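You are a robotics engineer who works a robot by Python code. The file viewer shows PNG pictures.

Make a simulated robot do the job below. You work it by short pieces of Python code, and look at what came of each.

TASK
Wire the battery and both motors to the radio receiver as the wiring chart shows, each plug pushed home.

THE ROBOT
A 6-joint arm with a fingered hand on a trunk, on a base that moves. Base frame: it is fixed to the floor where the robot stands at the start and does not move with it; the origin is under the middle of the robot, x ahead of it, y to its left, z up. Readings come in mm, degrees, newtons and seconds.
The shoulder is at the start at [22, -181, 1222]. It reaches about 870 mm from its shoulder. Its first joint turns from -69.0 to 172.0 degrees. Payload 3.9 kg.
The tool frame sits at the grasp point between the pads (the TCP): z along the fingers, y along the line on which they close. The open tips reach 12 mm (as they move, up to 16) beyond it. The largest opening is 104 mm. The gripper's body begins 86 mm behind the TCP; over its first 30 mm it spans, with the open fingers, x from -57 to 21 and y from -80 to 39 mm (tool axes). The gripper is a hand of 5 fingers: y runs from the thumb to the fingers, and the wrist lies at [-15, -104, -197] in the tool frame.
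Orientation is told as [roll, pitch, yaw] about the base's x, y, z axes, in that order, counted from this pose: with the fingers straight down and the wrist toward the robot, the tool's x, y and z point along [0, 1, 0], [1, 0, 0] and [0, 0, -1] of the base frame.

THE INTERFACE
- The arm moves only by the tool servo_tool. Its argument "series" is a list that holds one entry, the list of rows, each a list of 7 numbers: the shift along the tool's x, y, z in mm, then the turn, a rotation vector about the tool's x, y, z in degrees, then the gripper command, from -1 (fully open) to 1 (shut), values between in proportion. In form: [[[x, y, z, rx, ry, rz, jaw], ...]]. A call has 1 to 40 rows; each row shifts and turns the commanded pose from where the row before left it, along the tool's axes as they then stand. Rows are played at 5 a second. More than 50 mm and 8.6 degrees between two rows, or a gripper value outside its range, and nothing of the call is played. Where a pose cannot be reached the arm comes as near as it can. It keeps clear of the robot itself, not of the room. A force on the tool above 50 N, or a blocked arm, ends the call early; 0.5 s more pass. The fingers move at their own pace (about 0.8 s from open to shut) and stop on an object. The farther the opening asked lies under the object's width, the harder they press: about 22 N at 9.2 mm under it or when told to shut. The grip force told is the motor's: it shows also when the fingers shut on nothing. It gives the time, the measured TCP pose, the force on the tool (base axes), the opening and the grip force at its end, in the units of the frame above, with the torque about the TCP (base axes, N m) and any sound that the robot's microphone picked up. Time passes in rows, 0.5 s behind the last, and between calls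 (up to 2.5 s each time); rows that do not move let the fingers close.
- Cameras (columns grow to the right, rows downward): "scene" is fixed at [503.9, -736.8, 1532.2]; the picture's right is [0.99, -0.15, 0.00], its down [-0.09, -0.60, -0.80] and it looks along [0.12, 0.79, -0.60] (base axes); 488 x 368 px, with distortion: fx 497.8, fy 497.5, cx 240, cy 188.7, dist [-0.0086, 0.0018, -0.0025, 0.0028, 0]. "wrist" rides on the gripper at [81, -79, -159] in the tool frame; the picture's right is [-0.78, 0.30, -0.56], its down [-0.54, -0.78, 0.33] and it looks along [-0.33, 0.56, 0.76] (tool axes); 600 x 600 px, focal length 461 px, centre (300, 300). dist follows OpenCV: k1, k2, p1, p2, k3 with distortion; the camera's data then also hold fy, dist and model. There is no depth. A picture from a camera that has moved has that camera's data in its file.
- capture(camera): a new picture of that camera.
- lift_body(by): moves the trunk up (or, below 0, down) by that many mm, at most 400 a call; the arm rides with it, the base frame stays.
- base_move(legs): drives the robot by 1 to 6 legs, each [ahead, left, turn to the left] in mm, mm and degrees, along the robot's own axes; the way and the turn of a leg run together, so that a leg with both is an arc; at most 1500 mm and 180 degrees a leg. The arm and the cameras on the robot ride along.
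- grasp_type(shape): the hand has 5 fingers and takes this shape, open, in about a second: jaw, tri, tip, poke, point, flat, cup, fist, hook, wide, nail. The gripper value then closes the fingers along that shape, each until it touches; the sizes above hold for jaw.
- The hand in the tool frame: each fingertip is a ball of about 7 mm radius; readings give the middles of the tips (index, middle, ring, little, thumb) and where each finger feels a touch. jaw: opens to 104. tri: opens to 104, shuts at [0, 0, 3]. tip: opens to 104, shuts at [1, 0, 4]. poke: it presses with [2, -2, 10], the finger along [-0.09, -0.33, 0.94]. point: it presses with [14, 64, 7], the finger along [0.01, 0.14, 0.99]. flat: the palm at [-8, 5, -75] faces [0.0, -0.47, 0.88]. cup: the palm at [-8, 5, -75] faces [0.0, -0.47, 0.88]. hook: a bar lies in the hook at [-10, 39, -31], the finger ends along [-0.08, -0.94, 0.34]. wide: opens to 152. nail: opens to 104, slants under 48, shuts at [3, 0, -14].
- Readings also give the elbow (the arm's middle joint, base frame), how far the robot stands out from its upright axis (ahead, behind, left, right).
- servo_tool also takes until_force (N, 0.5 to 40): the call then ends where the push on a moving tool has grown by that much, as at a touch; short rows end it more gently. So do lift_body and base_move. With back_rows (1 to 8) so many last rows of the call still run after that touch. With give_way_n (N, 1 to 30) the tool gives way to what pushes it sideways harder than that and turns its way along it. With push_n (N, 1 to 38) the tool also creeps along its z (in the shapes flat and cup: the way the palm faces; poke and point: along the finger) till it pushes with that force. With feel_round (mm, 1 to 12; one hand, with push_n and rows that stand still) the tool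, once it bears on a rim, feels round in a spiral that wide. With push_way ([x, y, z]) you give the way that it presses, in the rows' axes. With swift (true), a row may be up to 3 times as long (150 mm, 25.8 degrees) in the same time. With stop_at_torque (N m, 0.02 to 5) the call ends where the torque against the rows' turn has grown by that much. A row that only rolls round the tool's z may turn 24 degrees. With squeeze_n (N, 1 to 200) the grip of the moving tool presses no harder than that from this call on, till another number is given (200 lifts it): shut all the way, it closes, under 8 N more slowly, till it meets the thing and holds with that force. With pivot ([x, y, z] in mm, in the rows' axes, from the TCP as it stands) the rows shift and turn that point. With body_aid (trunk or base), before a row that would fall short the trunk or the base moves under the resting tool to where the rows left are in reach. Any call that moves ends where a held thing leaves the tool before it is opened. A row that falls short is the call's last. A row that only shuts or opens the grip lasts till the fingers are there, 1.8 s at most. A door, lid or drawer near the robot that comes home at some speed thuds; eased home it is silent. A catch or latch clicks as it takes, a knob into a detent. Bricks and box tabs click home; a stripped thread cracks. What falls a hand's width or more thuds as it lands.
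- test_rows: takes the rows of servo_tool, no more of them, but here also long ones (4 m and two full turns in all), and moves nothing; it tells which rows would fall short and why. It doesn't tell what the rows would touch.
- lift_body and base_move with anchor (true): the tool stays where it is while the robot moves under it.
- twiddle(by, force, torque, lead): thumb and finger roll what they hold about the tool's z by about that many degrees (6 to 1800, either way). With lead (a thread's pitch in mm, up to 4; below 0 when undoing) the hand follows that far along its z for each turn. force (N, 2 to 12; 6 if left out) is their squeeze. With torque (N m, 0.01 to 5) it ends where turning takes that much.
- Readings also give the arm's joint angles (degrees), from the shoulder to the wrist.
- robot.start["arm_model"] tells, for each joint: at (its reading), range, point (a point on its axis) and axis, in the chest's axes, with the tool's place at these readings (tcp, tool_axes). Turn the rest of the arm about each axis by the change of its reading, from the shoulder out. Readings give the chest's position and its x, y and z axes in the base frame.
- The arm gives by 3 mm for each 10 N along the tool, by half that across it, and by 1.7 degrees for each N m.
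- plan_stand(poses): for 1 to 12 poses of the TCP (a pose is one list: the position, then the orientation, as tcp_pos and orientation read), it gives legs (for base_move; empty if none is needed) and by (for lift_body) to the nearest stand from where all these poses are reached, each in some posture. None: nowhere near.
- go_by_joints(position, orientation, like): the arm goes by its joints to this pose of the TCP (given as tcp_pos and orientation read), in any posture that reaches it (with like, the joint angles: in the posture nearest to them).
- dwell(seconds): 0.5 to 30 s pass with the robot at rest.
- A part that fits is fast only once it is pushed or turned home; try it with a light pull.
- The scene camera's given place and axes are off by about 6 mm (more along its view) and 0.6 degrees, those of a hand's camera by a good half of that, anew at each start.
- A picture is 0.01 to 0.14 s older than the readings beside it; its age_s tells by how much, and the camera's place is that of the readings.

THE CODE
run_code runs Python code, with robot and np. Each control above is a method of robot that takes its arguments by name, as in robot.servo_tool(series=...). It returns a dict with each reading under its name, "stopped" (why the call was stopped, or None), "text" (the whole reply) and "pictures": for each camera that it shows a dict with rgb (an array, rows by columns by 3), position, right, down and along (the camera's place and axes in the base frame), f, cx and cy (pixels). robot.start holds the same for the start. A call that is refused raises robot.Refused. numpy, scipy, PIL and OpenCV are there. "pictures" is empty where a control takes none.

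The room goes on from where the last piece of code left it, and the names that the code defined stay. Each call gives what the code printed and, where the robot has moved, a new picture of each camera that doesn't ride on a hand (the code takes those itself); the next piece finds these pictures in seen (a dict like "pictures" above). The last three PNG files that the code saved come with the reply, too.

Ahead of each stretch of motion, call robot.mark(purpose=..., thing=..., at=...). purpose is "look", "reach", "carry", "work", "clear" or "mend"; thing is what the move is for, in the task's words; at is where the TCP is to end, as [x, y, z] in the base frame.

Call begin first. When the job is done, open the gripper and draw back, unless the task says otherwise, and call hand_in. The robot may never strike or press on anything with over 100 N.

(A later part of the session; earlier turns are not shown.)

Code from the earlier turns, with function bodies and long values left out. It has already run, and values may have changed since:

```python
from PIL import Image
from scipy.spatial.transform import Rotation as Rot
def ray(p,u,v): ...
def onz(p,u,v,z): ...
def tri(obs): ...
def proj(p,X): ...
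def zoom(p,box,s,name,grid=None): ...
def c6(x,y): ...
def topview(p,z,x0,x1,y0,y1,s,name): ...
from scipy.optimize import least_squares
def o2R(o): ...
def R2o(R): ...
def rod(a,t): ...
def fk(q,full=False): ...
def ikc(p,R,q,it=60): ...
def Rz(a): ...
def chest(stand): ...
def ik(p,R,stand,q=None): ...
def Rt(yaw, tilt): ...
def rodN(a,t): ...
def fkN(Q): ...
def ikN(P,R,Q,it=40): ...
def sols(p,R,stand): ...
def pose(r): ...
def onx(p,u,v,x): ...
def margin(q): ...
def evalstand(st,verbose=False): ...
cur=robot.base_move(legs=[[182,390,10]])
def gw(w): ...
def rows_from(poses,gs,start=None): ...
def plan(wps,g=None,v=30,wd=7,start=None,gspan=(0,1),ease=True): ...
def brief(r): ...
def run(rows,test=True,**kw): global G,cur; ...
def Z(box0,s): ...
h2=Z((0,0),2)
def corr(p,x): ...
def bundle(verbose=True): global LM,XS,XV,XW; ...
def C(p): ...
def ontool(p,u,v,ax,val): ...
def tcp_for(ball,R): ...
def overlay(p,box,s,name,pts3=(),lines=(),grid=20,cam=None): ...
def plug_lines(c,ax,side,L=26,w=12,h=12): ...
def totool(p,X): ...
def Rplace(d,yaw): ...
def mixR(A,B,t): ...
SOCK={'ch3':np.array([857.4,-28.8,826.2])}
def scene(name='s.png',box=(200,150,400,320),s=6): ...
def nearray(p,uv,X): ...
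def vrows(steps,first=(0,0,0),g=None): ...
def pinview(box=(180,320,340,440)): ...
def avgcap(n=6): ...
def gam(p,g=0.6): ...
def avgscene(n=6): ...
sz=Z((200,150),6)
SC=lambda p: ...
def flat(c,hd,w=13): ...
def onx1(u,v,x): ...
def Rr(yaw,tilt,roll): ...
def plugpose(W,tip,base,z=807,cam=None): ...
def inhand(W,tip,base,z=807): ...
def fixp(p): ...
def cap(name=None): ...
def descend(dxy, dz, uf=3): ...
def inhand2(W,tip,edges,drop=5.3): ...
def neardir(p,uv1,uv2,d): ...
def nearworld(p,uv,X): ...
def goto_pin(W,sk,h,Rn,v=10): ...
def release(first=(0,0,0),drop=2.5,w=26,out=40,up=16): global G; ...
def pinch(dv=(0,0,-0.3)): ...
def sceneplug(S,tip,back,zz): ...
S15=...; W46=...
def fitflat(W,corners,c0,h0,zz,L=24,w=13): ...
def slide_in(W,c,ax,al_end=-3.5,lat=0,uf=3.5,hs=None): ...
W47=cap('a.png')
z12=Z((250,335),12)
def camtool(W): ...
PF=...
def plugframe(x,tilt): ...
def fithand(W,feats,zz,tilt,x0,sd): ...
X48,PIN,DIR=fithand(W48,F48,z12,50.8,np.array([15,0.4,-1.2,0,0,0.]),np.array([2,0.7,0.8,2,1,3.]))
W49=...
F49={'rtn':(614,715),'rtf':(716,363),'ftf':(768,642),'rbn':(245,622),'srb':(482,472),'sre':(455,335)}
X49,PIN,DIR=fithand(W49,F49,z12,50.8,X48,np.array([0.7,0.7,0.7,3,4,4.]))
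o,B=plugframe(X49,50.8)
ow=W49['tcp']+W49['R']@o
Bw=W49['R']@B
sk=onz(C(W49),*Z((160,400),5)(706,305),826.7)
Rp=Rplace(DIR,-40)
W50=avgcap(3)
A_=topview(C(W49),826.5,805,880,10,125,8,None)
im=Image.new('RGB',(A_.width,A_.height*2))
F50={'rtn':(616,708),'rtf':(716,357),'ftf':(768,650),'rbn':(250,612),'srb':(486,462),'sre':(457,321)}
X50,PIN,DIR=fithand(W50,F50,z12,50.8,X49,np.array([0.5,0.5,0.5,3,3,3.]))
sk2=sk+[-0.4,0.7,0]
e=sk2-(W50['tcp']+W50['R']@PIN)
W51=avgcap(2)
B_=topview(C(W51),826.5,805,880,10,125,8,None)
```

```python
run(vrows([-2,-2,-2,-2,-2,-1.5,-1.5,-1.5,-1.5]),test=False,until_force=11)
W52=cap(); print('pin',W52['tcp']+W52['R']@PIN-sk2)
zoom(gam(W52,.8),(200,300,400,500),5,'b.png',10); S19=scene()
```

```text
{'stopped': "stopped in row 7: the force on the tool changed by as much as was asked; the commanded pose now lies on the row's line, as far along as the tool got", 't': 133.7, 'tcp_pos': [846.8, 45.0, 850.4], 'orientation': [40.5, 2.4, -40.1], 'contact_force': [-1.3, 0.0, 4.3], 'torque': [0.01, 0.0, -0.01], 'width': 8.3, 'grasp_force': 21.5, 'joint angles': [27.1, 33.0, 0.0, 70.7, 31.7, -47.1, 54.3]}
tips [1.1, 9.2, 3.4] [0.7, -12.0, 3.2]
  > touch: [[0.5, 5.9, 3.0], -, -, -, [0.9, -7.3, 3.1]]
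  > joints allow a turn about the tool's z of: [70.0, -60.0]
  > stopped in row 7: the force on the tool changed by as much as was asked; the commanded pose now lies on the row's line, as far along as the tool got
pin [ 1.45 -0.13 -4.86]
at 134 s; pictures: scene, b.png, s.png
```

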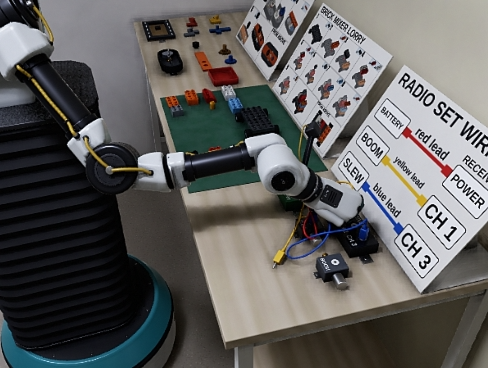

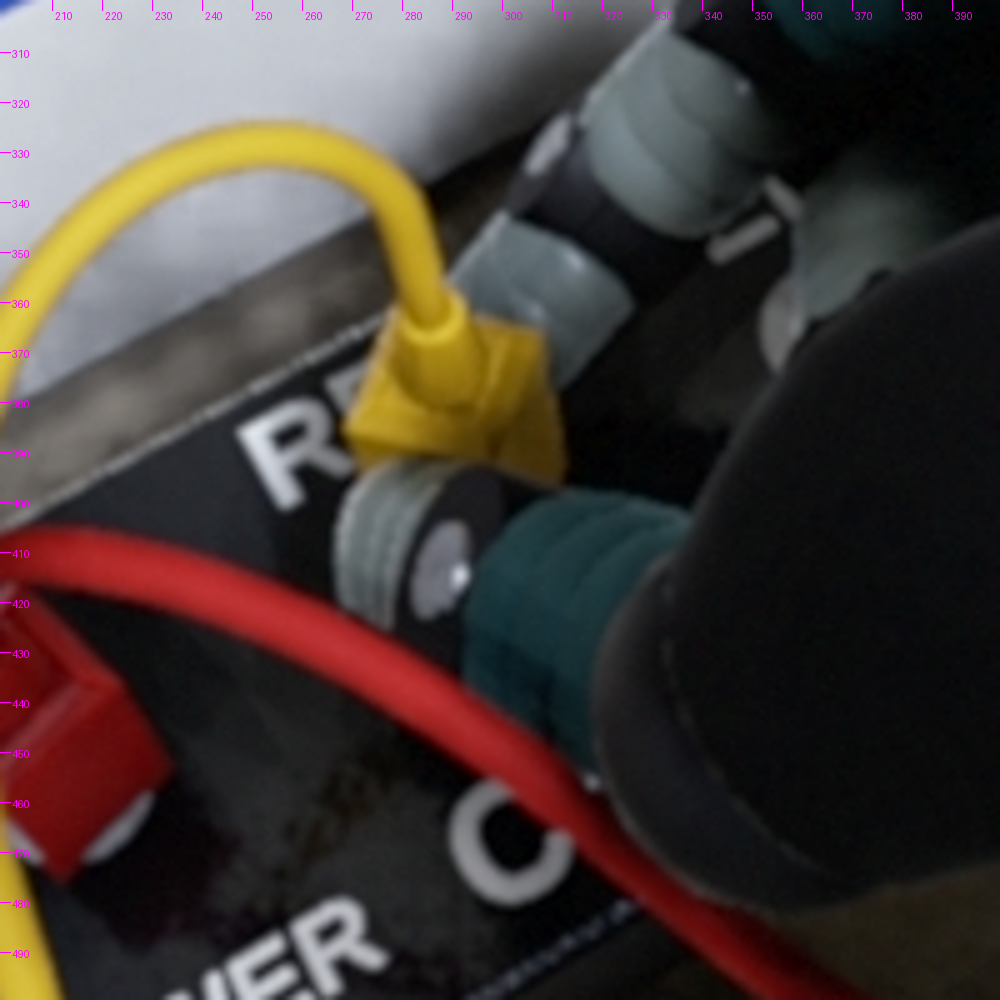

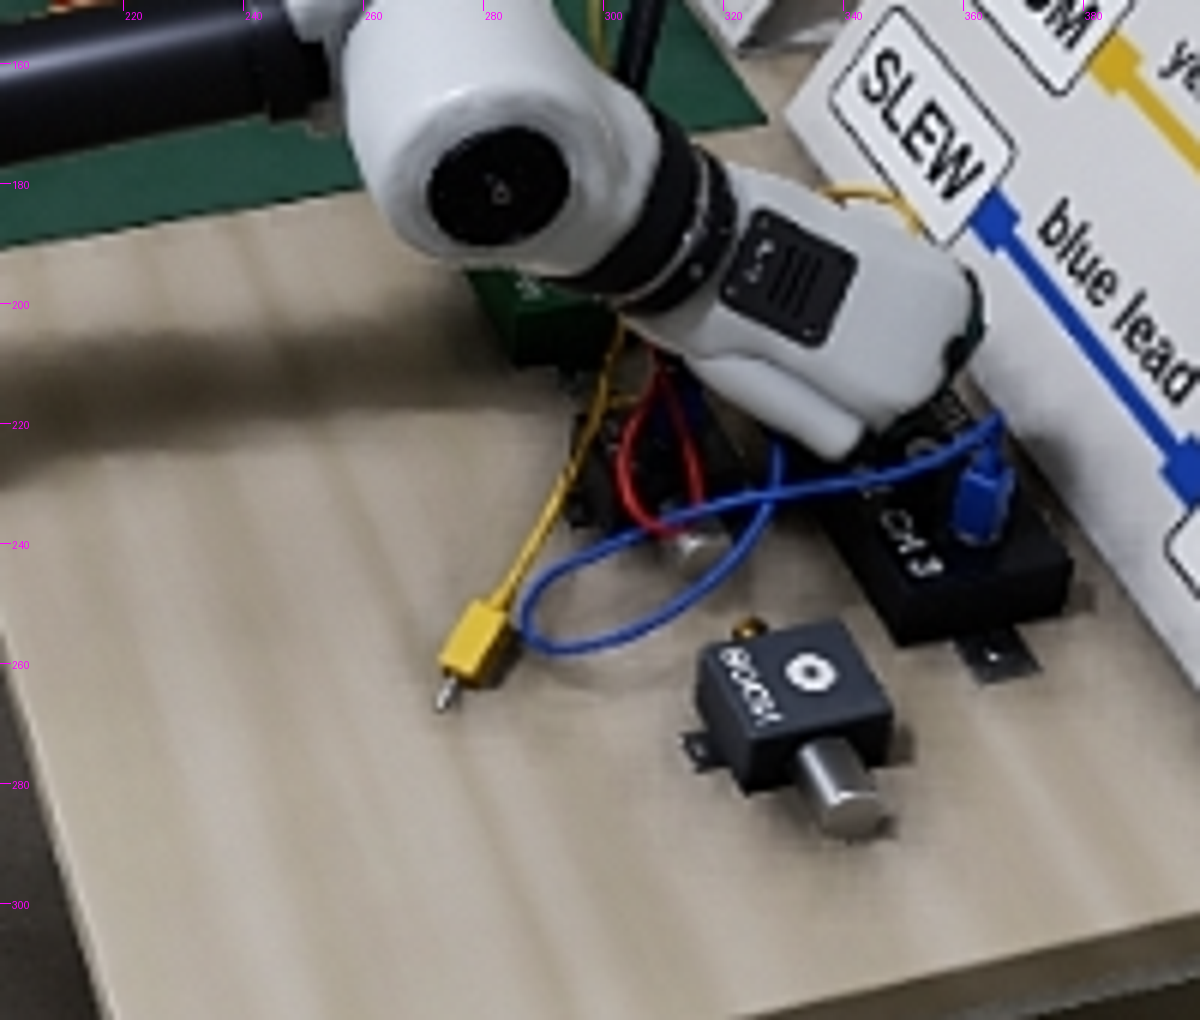

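```python
W53=avgcap(4)
A1=Image.fromarray(gam(W51,.7)['rgb']).crop((255,340,330,410)).resize((900,840),Image.BICUBIC); A2=Image.fromarray(gam(W53,.7)['rgb']).crop((255,340,330,410)).resize((900,840),Image.BICUBIC)
im2=Image.new('RGB',(1800,840)); im2.paste(A1,(0,0)); im2.paste(A2,(900,0)); im2.save('c.png')
zoom(gam(W53,.8),(250,335,340,425),12,'b.png',5)
B_=topview(C(W53),826.5,805,880,10,125,8,None); im.paste(B_,(0,A_.height)); im.save('a.png')
print(cur['text'])
```

```text
t: 133.7
tcp_pos: [846.8, 45.0, 850.4]
orientation: [40.5, 2.4, -40.1]
contact_force: [-1.3, 0.0, 4.3]
torque: [0.01, 0.0, -0.01]
width: 8.3
grasp_force: 21.5
shape: tip
fingertips: [[1.1, 9.2, 3.4], [-8.7, -2.1, -59.1], [-25.5, -4.4, -65.3], [-36.6, -5.4, -70.3], [0.7, -12.0, 3.2]]
touch: [[0.5, 5.9, 3.0], -, -, -, [0.9, -7.3, 3.1]]
joint angles: [27.1, 33.0, 0.0, 70.7, 31.7, -47.1, 54.3]
elbow: [377.4, 80.9, 983.2]
joints allow a turn about the tool's z of: [70.0, -60.0]
trunk travel left (down, up): [-329.0, 128.0]
robot x, y, heading: [147.2, 405.7, 10.7]
stands out: [641.0, 284.0, 284.0, 568.0]
chest position: [130.9, 399.1, 1225.7]
chest axes: [[0.9817, 0.1848, -0.0451], [-0.1849, 0.9828, 0.0031], [0.0449, 0.0053, 0.999]]
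stopped in row 7: the force on the tool changed by as much as was asked; the commanded pose now lies on the row's line, as far along as the tool got
at 134 s; pictures: c.png, b.png, a.png
```

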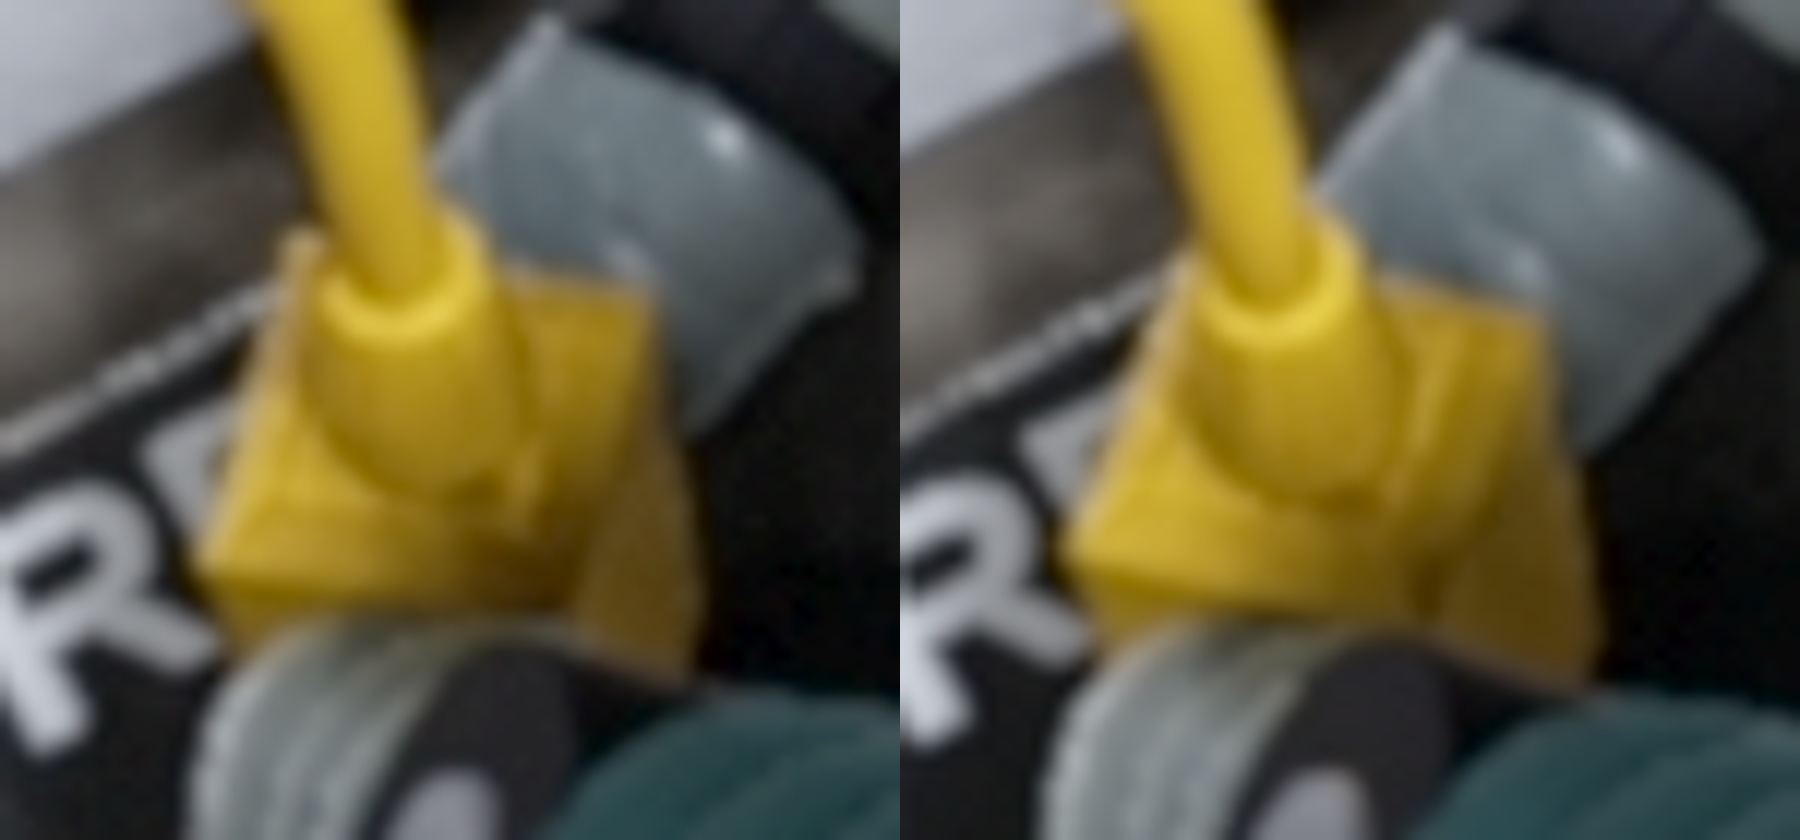

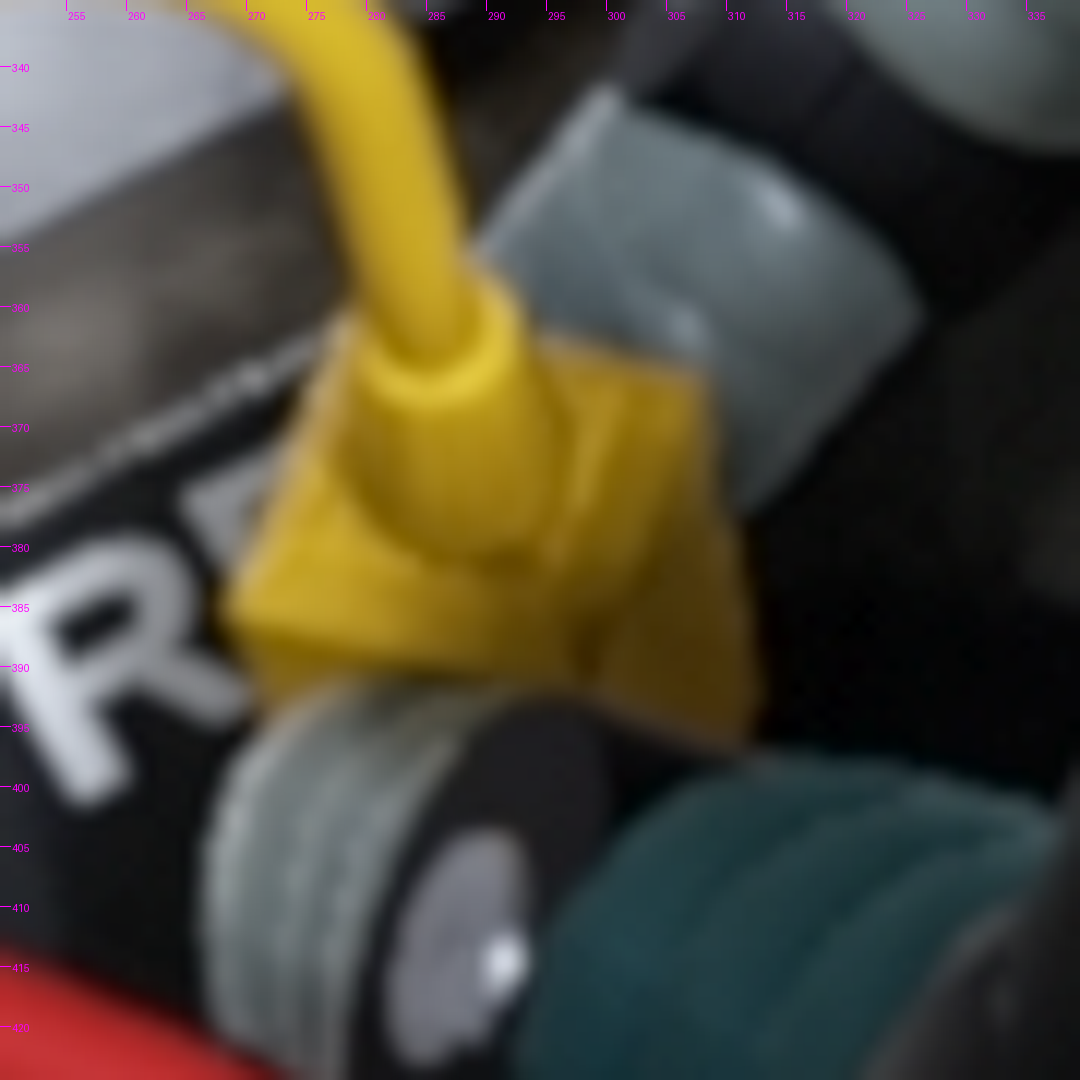

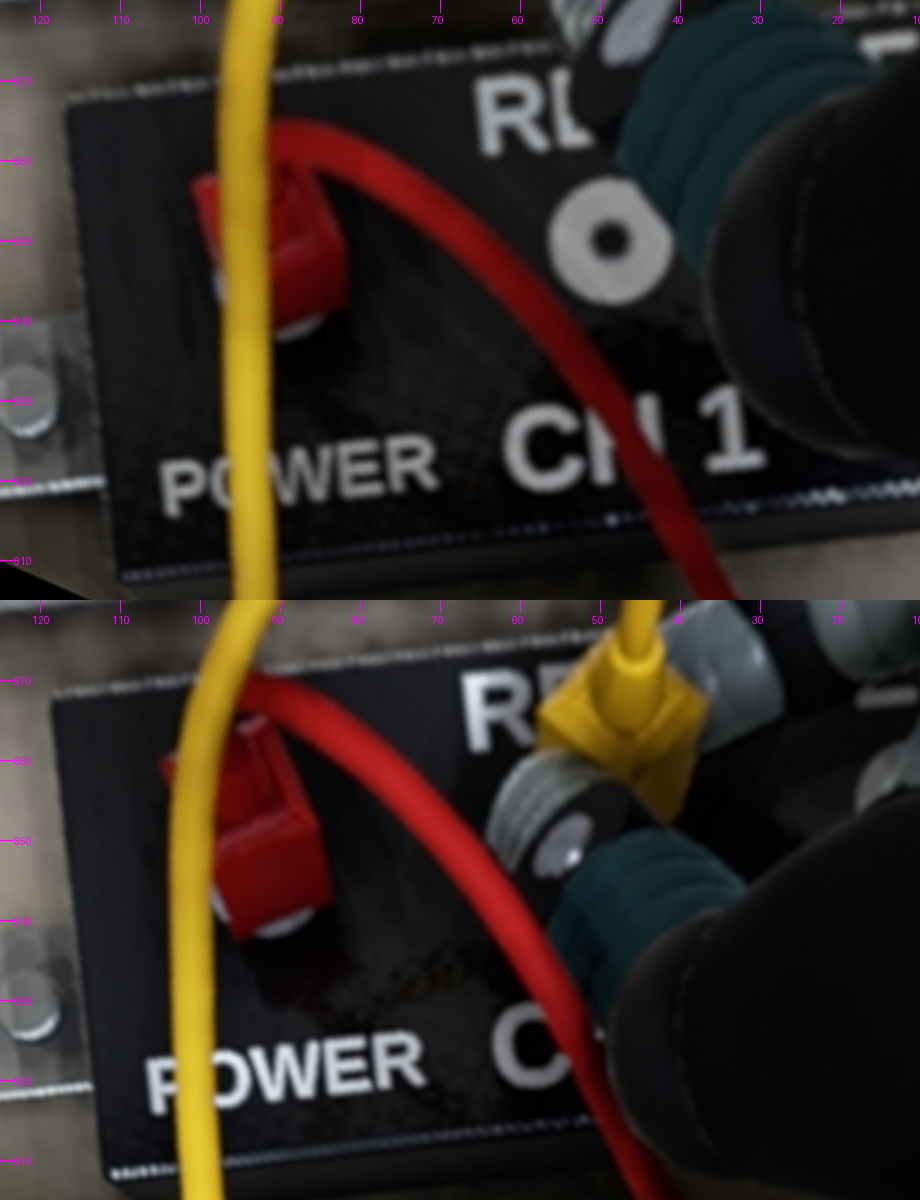

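```python
P,R=pose(cur); dn=(R.T@np.array([0,0,-1.])).tolist()
run([[0,0,0,0,0,0,1]]*3,test=False,push_n=15,push_way=dn,feel_round=3)
W54=avgcap(3); print('pin',W54['tcp']+W54['R']@PIN-sk2)
zoom(gam(W54,.8),(250,335,340,425),12,'b.png',5)
B_=topview(C(W54),826.5,805,880,10,125,8,None); im.paste(B_,(0,A_.height)); im.save('a.png')
```

```text
{'stopped': None, 't': 150.2, 'tcp_pos': [844.2, 44.5, 848.8], 'orientation': [40.3, 2.3, -39.9], 'contact_force': [0.3, 2.4, 5.9], 'torque': [0.03, -0.03, 0.02], 'width': 8.2, 'grasp_force': 22.3, 'joint angles': [26.9, 33.1, 0.0, 70.6, 32.1, -47.0, 54.1]}
tips [1.1, 9.2, 3.4] [0.7, -12.0, 3.2]
  > mean force: [-1.5, 0.43, 5.73]
  > touch: [[0.9, 6.8, 3.0], -, -, -, [0.2, -7.5, 2.8]]
  > joints allow a turn about the tool's z of: [70.0, -60.0]
  > the tool went since the first touch: [-1.3, -0.7, -1.8]
pin [ 0.26 -2.21 -7.35]
at 150 s; pictures: scene, b.png, a.png
```

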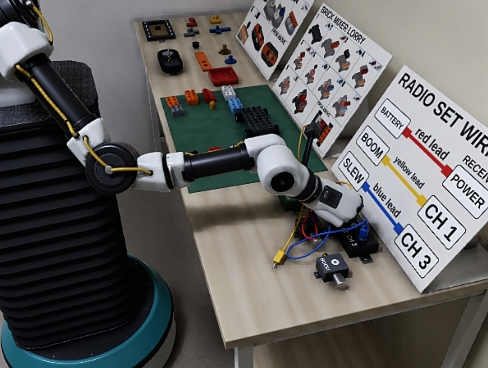

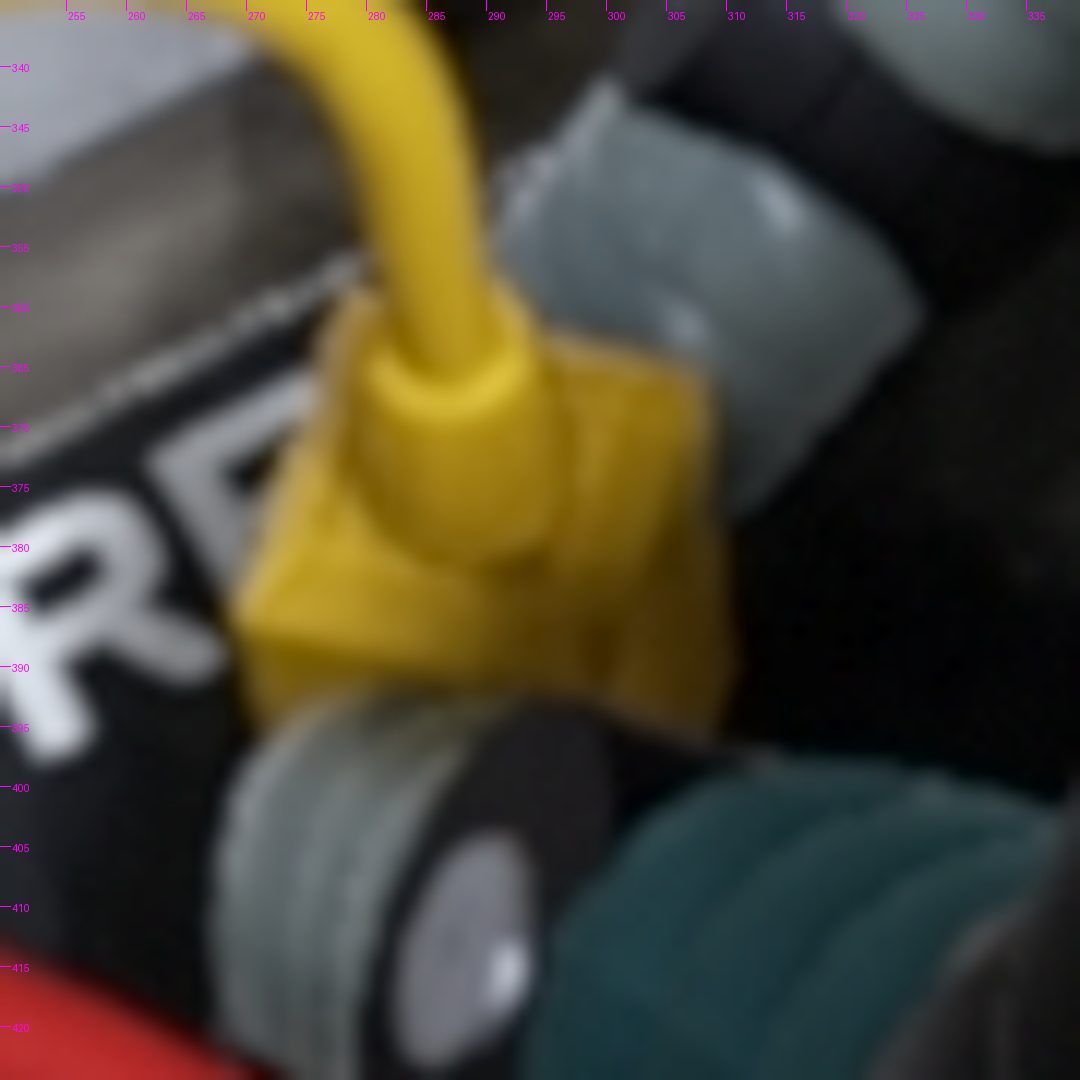

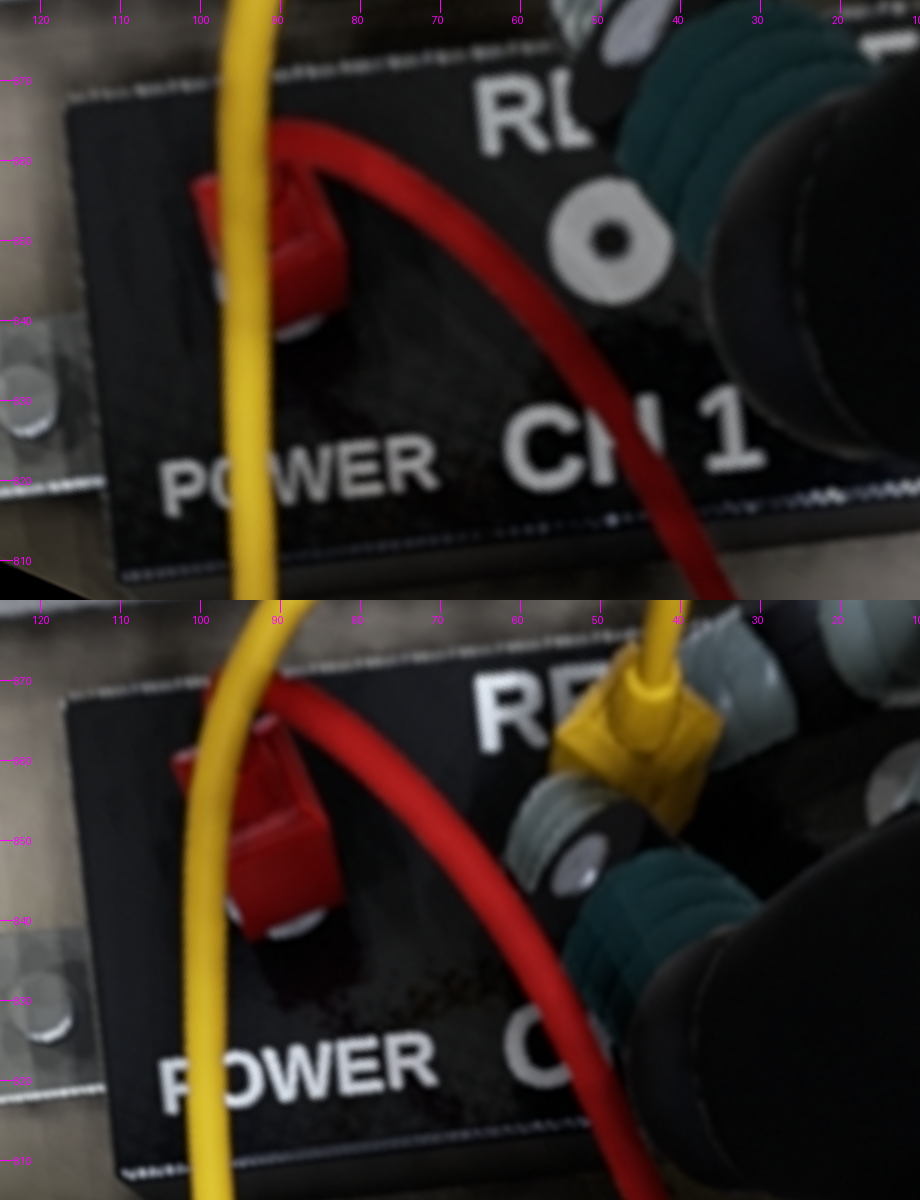

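```python
F53={'rtn':(588,715),'rtf':(706,375),'ftf':(765,690),'rbn':(217,605),'srb':(465,465),'sre':(432,325)}
F54={'rtn':(598,725),'rtf':(712,382),'ftf':(742,665),'rbn':(230,622),'srb':(470,478),'sre':(448,337)}
F51={'rtn':(620,712),'rtf':(717,352),'ftf':(768,655),'rbn':(250,622),'srb':(490,462),'sre':(462,318)}
for nm,W,F,off in (('51',W51,F51,(-1.5,0.6)),('53',W53,F53,(0.8,1.8)),('54',W54,F54,(0.4,0.1))):
    X,p_,d_=fithand(W,F,z12,50.8,X50,np.array([1,1,1,5,5,5.]))
    s_=sk+[off[0],off[1],0]; tip=W['tcp']+W['R']@p_; dw=W['R']@d_
    g=tip-28*dw
    print(nm,'tip-sock',tip-s_,'dir',dw,'grip-sock',g-s_)
```

```text
x [14.61  0.19 -2.49 -1.29 -1.    0.8 ] sd [0.86 0.41 0.24 1.07 0.71 0.7 ] 
res [ 0.4 -1.5  0.8  0.9 -0.4 -0.   0.4 -0.6 -0.4  0.5 -0.8  0.7 -0.2 -0.3  0.2 -0.2 -0.  -0.1]
51 tip-sock [ 0.08 -0.37 -3.49] dir [-0.02  0.02 -1.  ] grip-sock [ 0.65 -0.88 24.5 ]
x [14.83 -0.25 -3.01  2.67 -2.18 -0.3 ] sd [0.85 0.42 0.25 1.08 0.71 0.72] 
res [-0.5 -0.7  0.6  0.4 -0.3 -0.4  0.8  0.2 -0.   0.6 -0.4 -0.4 -0.  -0.7 -0.4  0.6 -0.2 -0.3]
53 tip-sock [-1.06 -0.44 -4.77] dir [-0.05  0.02 -1.  ] grip-sock [ 0.21 -0.97 23.2 ]
x [14.85 -0.22 -3.15  0.91  0.43  1.3 ] sd [0.87 0.4  0.23 1.06 0.71 0.7 ] 
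res [ 0.  -0.6  0.1 -0.1 -0.   0.2  0.2 -0.3  0.2  0.2 -0.2  0.6 -0.  -0.7 -0.5  0.3  0.3 -0. ]
54 tip-sock [-0.3  -0.29 -7.3 ] dir [ 0.    0.03 -1.  ] grip-sock [-0.39 -1.21 20.69]
at 150 s; pictures: none, as the robot has not moved
```

```python
run(vrows([-1.5,-2,-2,-2,-1.5,-1.5,-1.5,-1.5],first=(0.2,1.0,0)),test=False,until_force=12)
W55=avgcap(2); print('pin',W55['tcp']+W55['R']@PIN-sk2)
zoom(gam(W55,.8),(250,335,340,425),12,'b.png',5)
```

```text
{'stopped': "stopped in row 8: the force on the tool changed by as much as was asked; the commanded pose now lies on the row's line, as far along as the tool got", 't': 152.6, 'tcp_pos': [846.4, 44.9, 845.2], 'orientation': [40.8, 2.2, -39.9], 'contact_force': [-0.8, 1.8, 5.1], 'torque': [0.01, 0.0, -0.03], 'width': 8.6, 'grasp_force': 22.3, 'joint angles': [26.8, 32.9, 0.0, 70.1, 32.3, -46.1, 53.7]}
tips [0.5, 8.7, 3.4] [0.7, -12.0, 3.2]
  > touch: [[1.8, 6.3, 2.8], -, -, -, [0.6, -6.8, 2.9]]
  > joints allow a turn about the tool's z of: [70.0, -50.0]
  > heard: snap
  > stopped in row 8: the force on the tool changed by as much as was asked; the commanded pose now lies on the row's line, as far along as the tool got
pin [ 0.77 -1.42 -9.98]
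at 153 s; pictures: scene, b.png
```

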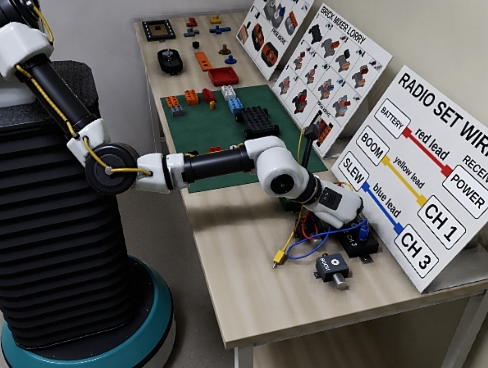

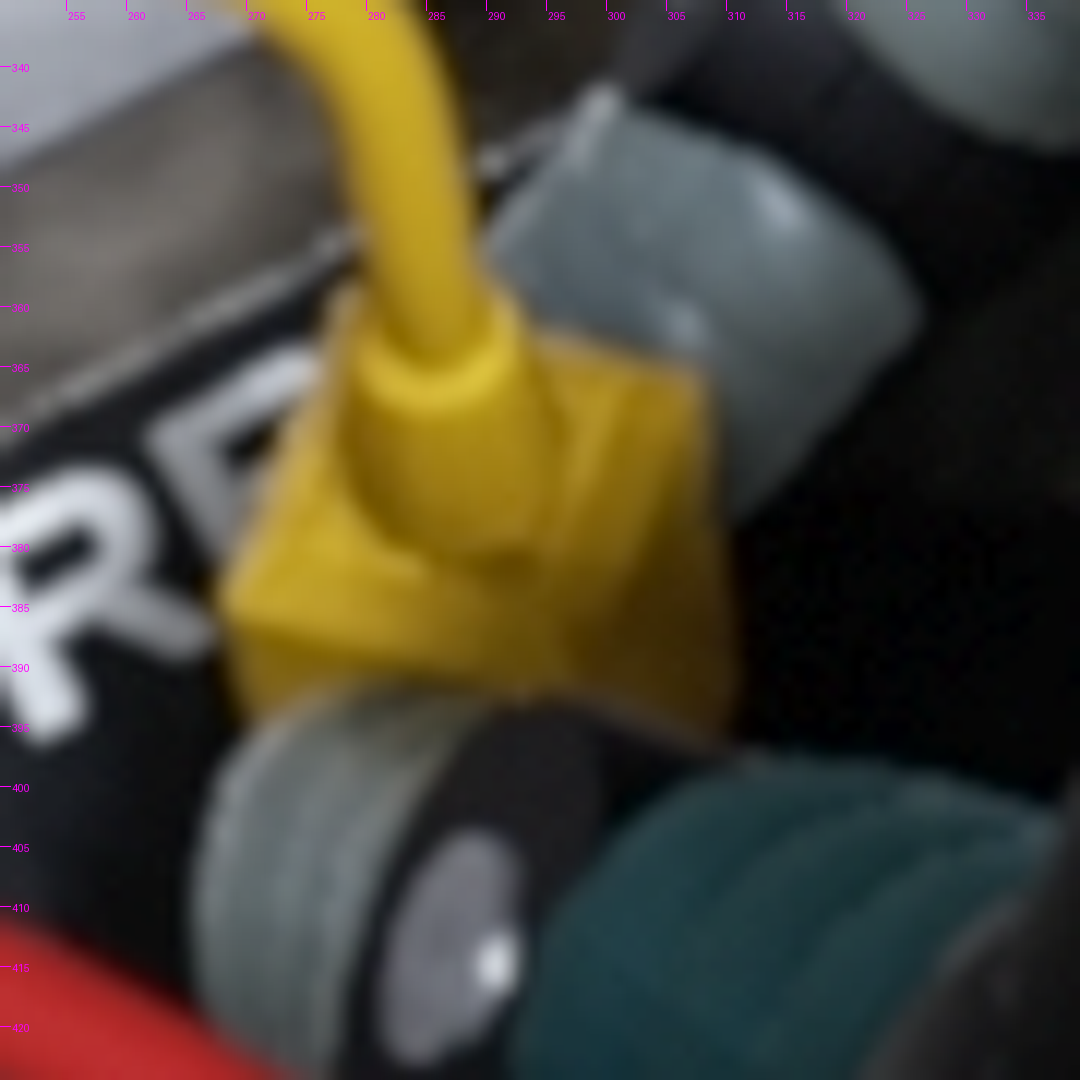

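```python
run(vrows([2,2,1.5,1.0,0,0]),test=False)
W56=cap(); zoom(gam(W56,.8),(250,335,340,425),12,'b.png',5)
S20=avgscene(); zoom(S20,(255,225,315,280),18,'s.png',5)
```

```text
{'stopped': None, 't': 153.9, 'tcp_pos': [843.2, 46.9, 847.8], 'orientation': [39.8, 2.6, -39.9], 'contact_force': [2.5, 1.2, -2.5], 'torque': [0.01, 0.02, -0.06], 'width': 8.2, 'grasp_force': 22.3, 'joint angles': [26.4, 33.1, 0.0, 71.3, 31.5, -47.5, 54.5]}
tips [0.8, 9.8, 2.4] [0.2, -11.1, 3.2]
  > mean force: [3.26, 1.68, -2.93]
  > touch: [[0.7, 6.6, 3.0], -, -, -, [0.2, -7.5, 3.0]]
  > joints allow a turn about the tool's z of: [70.0, -60.0]
at 154 s; pictures: scene, b.png, s.png
```

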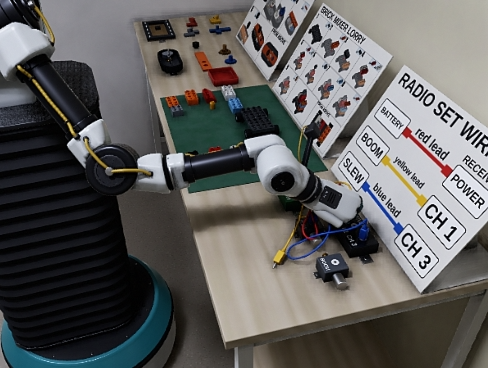

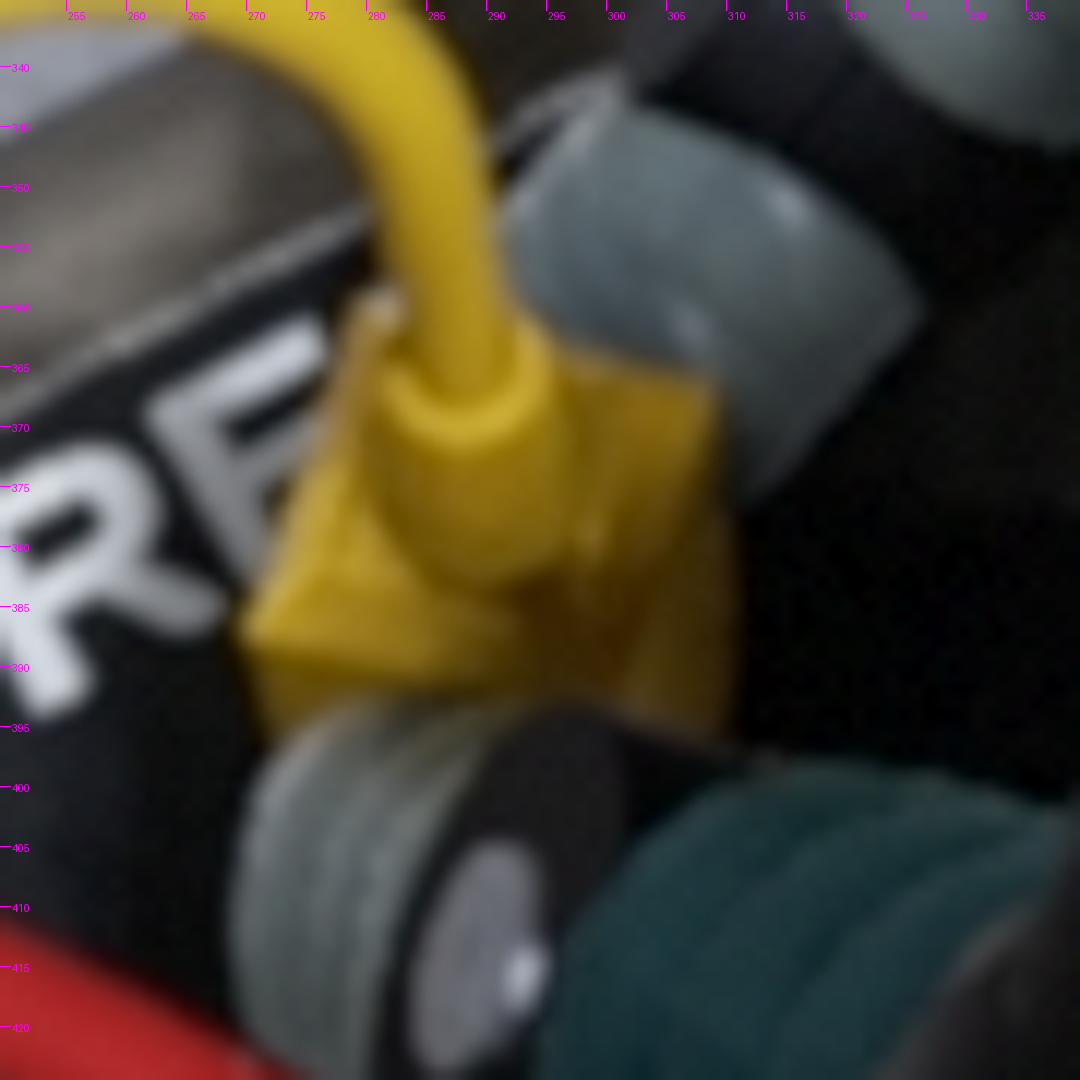

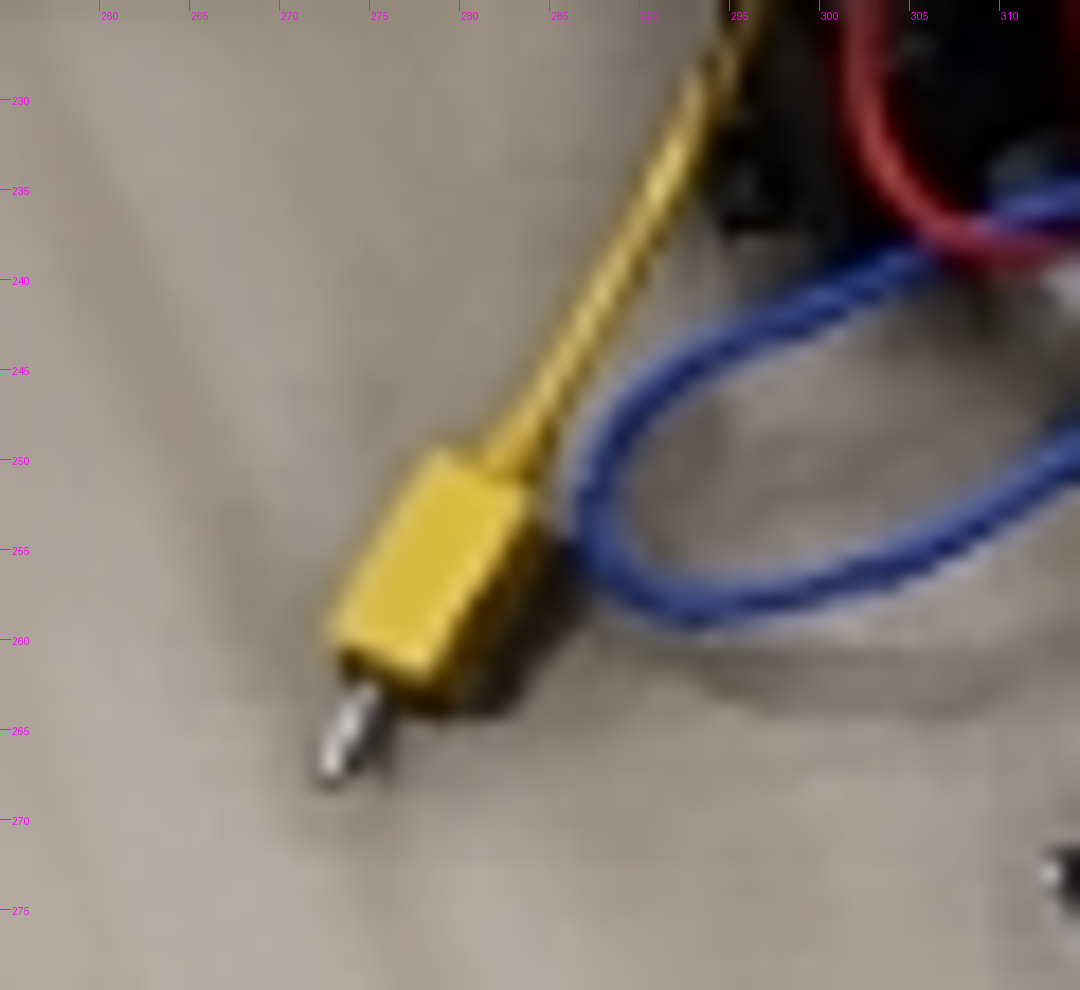

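```python
z18=Z((255,225),18)
PF['tip']=(13,0,0)
def wframe(x):
    B=Rot.from_euler('ZYX',x[3:6],degrees=True).as_matrix(); return np.array(x[:3]),B   # origin: front face centre; cols along, side(index), up
def fitworld(obs,x0,sd,touch=True):
    def f(x):
        o,B=wframe(x); r=[(proj(cam,o+B@np.array(PF[k]))-zz(*uv))/s for cam,zz,feats,s in obs for k,uv in feats.items()]
        low=min((o+B@np.array([11.5,0,0]))[2]-1.5,(o+B@np.array([0,0,-6.5]))[2])
        return np.r_[np.ravel(r),(x-x0)/sd,(low-800.2)/0.7 if touch else 0]
    s=least_squares(f,x0); cov=np.sqrt(np.diag(np.linalg.inv(s.jac.T@s.jac))); print('x',s.x,'sd',cov,'\nres',np.round(s.fun,1)); return s.x
FS={'rtn':(428,450),'rtf':(535,489),'ftf':(428,680),'ftn':(322,635),'tip':(326,785)}
Y2=fitworld([(SC(S20),z18,FS,0.4)],np.array([672,-52,807,-122,20,0.]),np.array([20,20,5,15,6,6.]))
o,B=wframe(Y2); overlay(S20,(255,225,315,280),18,'s.png',[],plug_lines(o-11.75*B[:,0],B[:,0],B[:,1],L=23.5,w=13,h=13),grid=5,cam=SC(S20))
print('grip',o-15.5*B[:,0])
print('blue tip',tri([(SC(S15),*sz(527,620)),(C(W46),*h2(570,562)),(C(W47),*h2(688,543))]))
```

```text
x [ 674.18  -51.57  806.75 -132.35   25.65   -0.22] sd [0.49 1.   0.99 2.27 4.06 4.52] 
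res [-0.3  0.5 -1.   1.4 -0.  -0.2  0.5 -0.4  0.8 -1.1  0.1  0.  -0.1 -0.7  0.9 -0.   0.1]
grip [683.6  -41.25 813.46]
blue tip (array([699.83, -37.02, 814.18]), [0.45, 0.9, 1.3])
at 154 s; pictures: s.png
```

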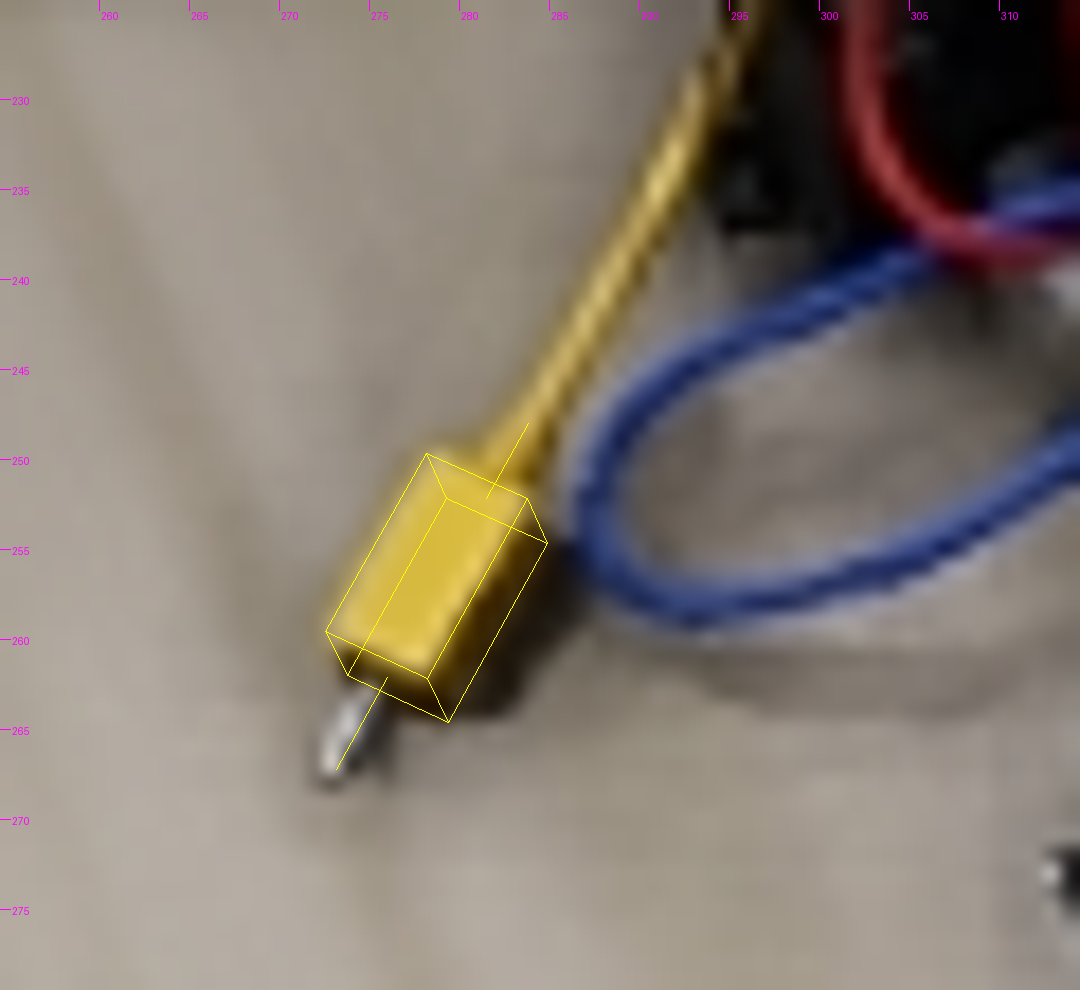

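```python
robot.mark(purpose='clear',thing='yellow lead plug in CH 1',at=[823,21,897])
release(first=(1.5,0.3,0),drop=2.5,w=24,out=45,up=16)
W57=cap(); zoom(gam(W57,.8),(150,330,400,580),4,'a.png',10)
P,R=pose(cur); Rg=Rt(-42,-24); ax=np.array([np.cos(np.radians(-132)),np.sin(np.radians(-132)),0]); nrm=np.array([-ax[1],ax[0],0])
g2=o-15.5*B[:,0]
tg=tcp_for(g2+[0,0,26]-2*ax,Rg)
rows=plan([((770,-12,922),mixR(R,Rg,.35)),((700,-36,890),mixR(R,Rg,.85)),(tg,Rg)],g=gw(20),v=24,wd=7,gspan=(0.2,0.7))
t=robot.test_rows(series=[rows])['text']; print(len(rows),t[:60])
if t.startswith('every row'):
    robot.mark(purpose='reach',thing='second yellow lead plug',at=tg.tolist())
    run(rows,test=False); W58=avgcap(2); S21=avgscene(); zoom(S21,(235,160,395,290),8,'s.png',10)
    overlay(W58,(160,290,380,500),5,'b.png',[],plug_lines(o-11.75*B[:,0],B[:,0],B[:,1],L=23.5,w=13,h=13))
```

```text
{'stopped': None, 't': 156.3, 'tcp_pos': [826.1, 20.4, 898.6], 'orientation': [40.0, 2.5, -39.9], 'contact_force': [0.0, -0.2, -0.6], 'torque': [-0.01, 0.0, 0.0], 'width': 24.2, 'grasp_force': 0.0, 'joint angles': [22.7, 40.9, 0.0, 80.6, 36.5, -52.6, 59.4]}
tips [0.6, 19.6, 4.0] [0.8, -20.3, 2.5]
  > joints allow a turn about the tool's z of: [80.0, -70.0]
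12 every row is in reach
fingertips at the last pose, as now be
{'stopped': None, 't': 159.0, 'tcp_pos': [686.1, -35.9, 845.9], 'orientation': [-24.0, 0.2, -42.3], 'contact_force': [-0.1, 0.1, 0.7], 'torque': [0.01, 0.01, 0.02], 'width': 20.6, 'grasp_force': 0.1, 'joint angles': [21.9, 26.9, 0.0, 82.3, -16.1, -90.9, 36.1]}
tips [1.4, 17.3, 3.8] [-0.3, -18.3, 3.2]
  > joints allow a turn about the tool's z of: [80.0, -120.0]
at 159 s; pictures: scene, a.png, s.png, b.png
```

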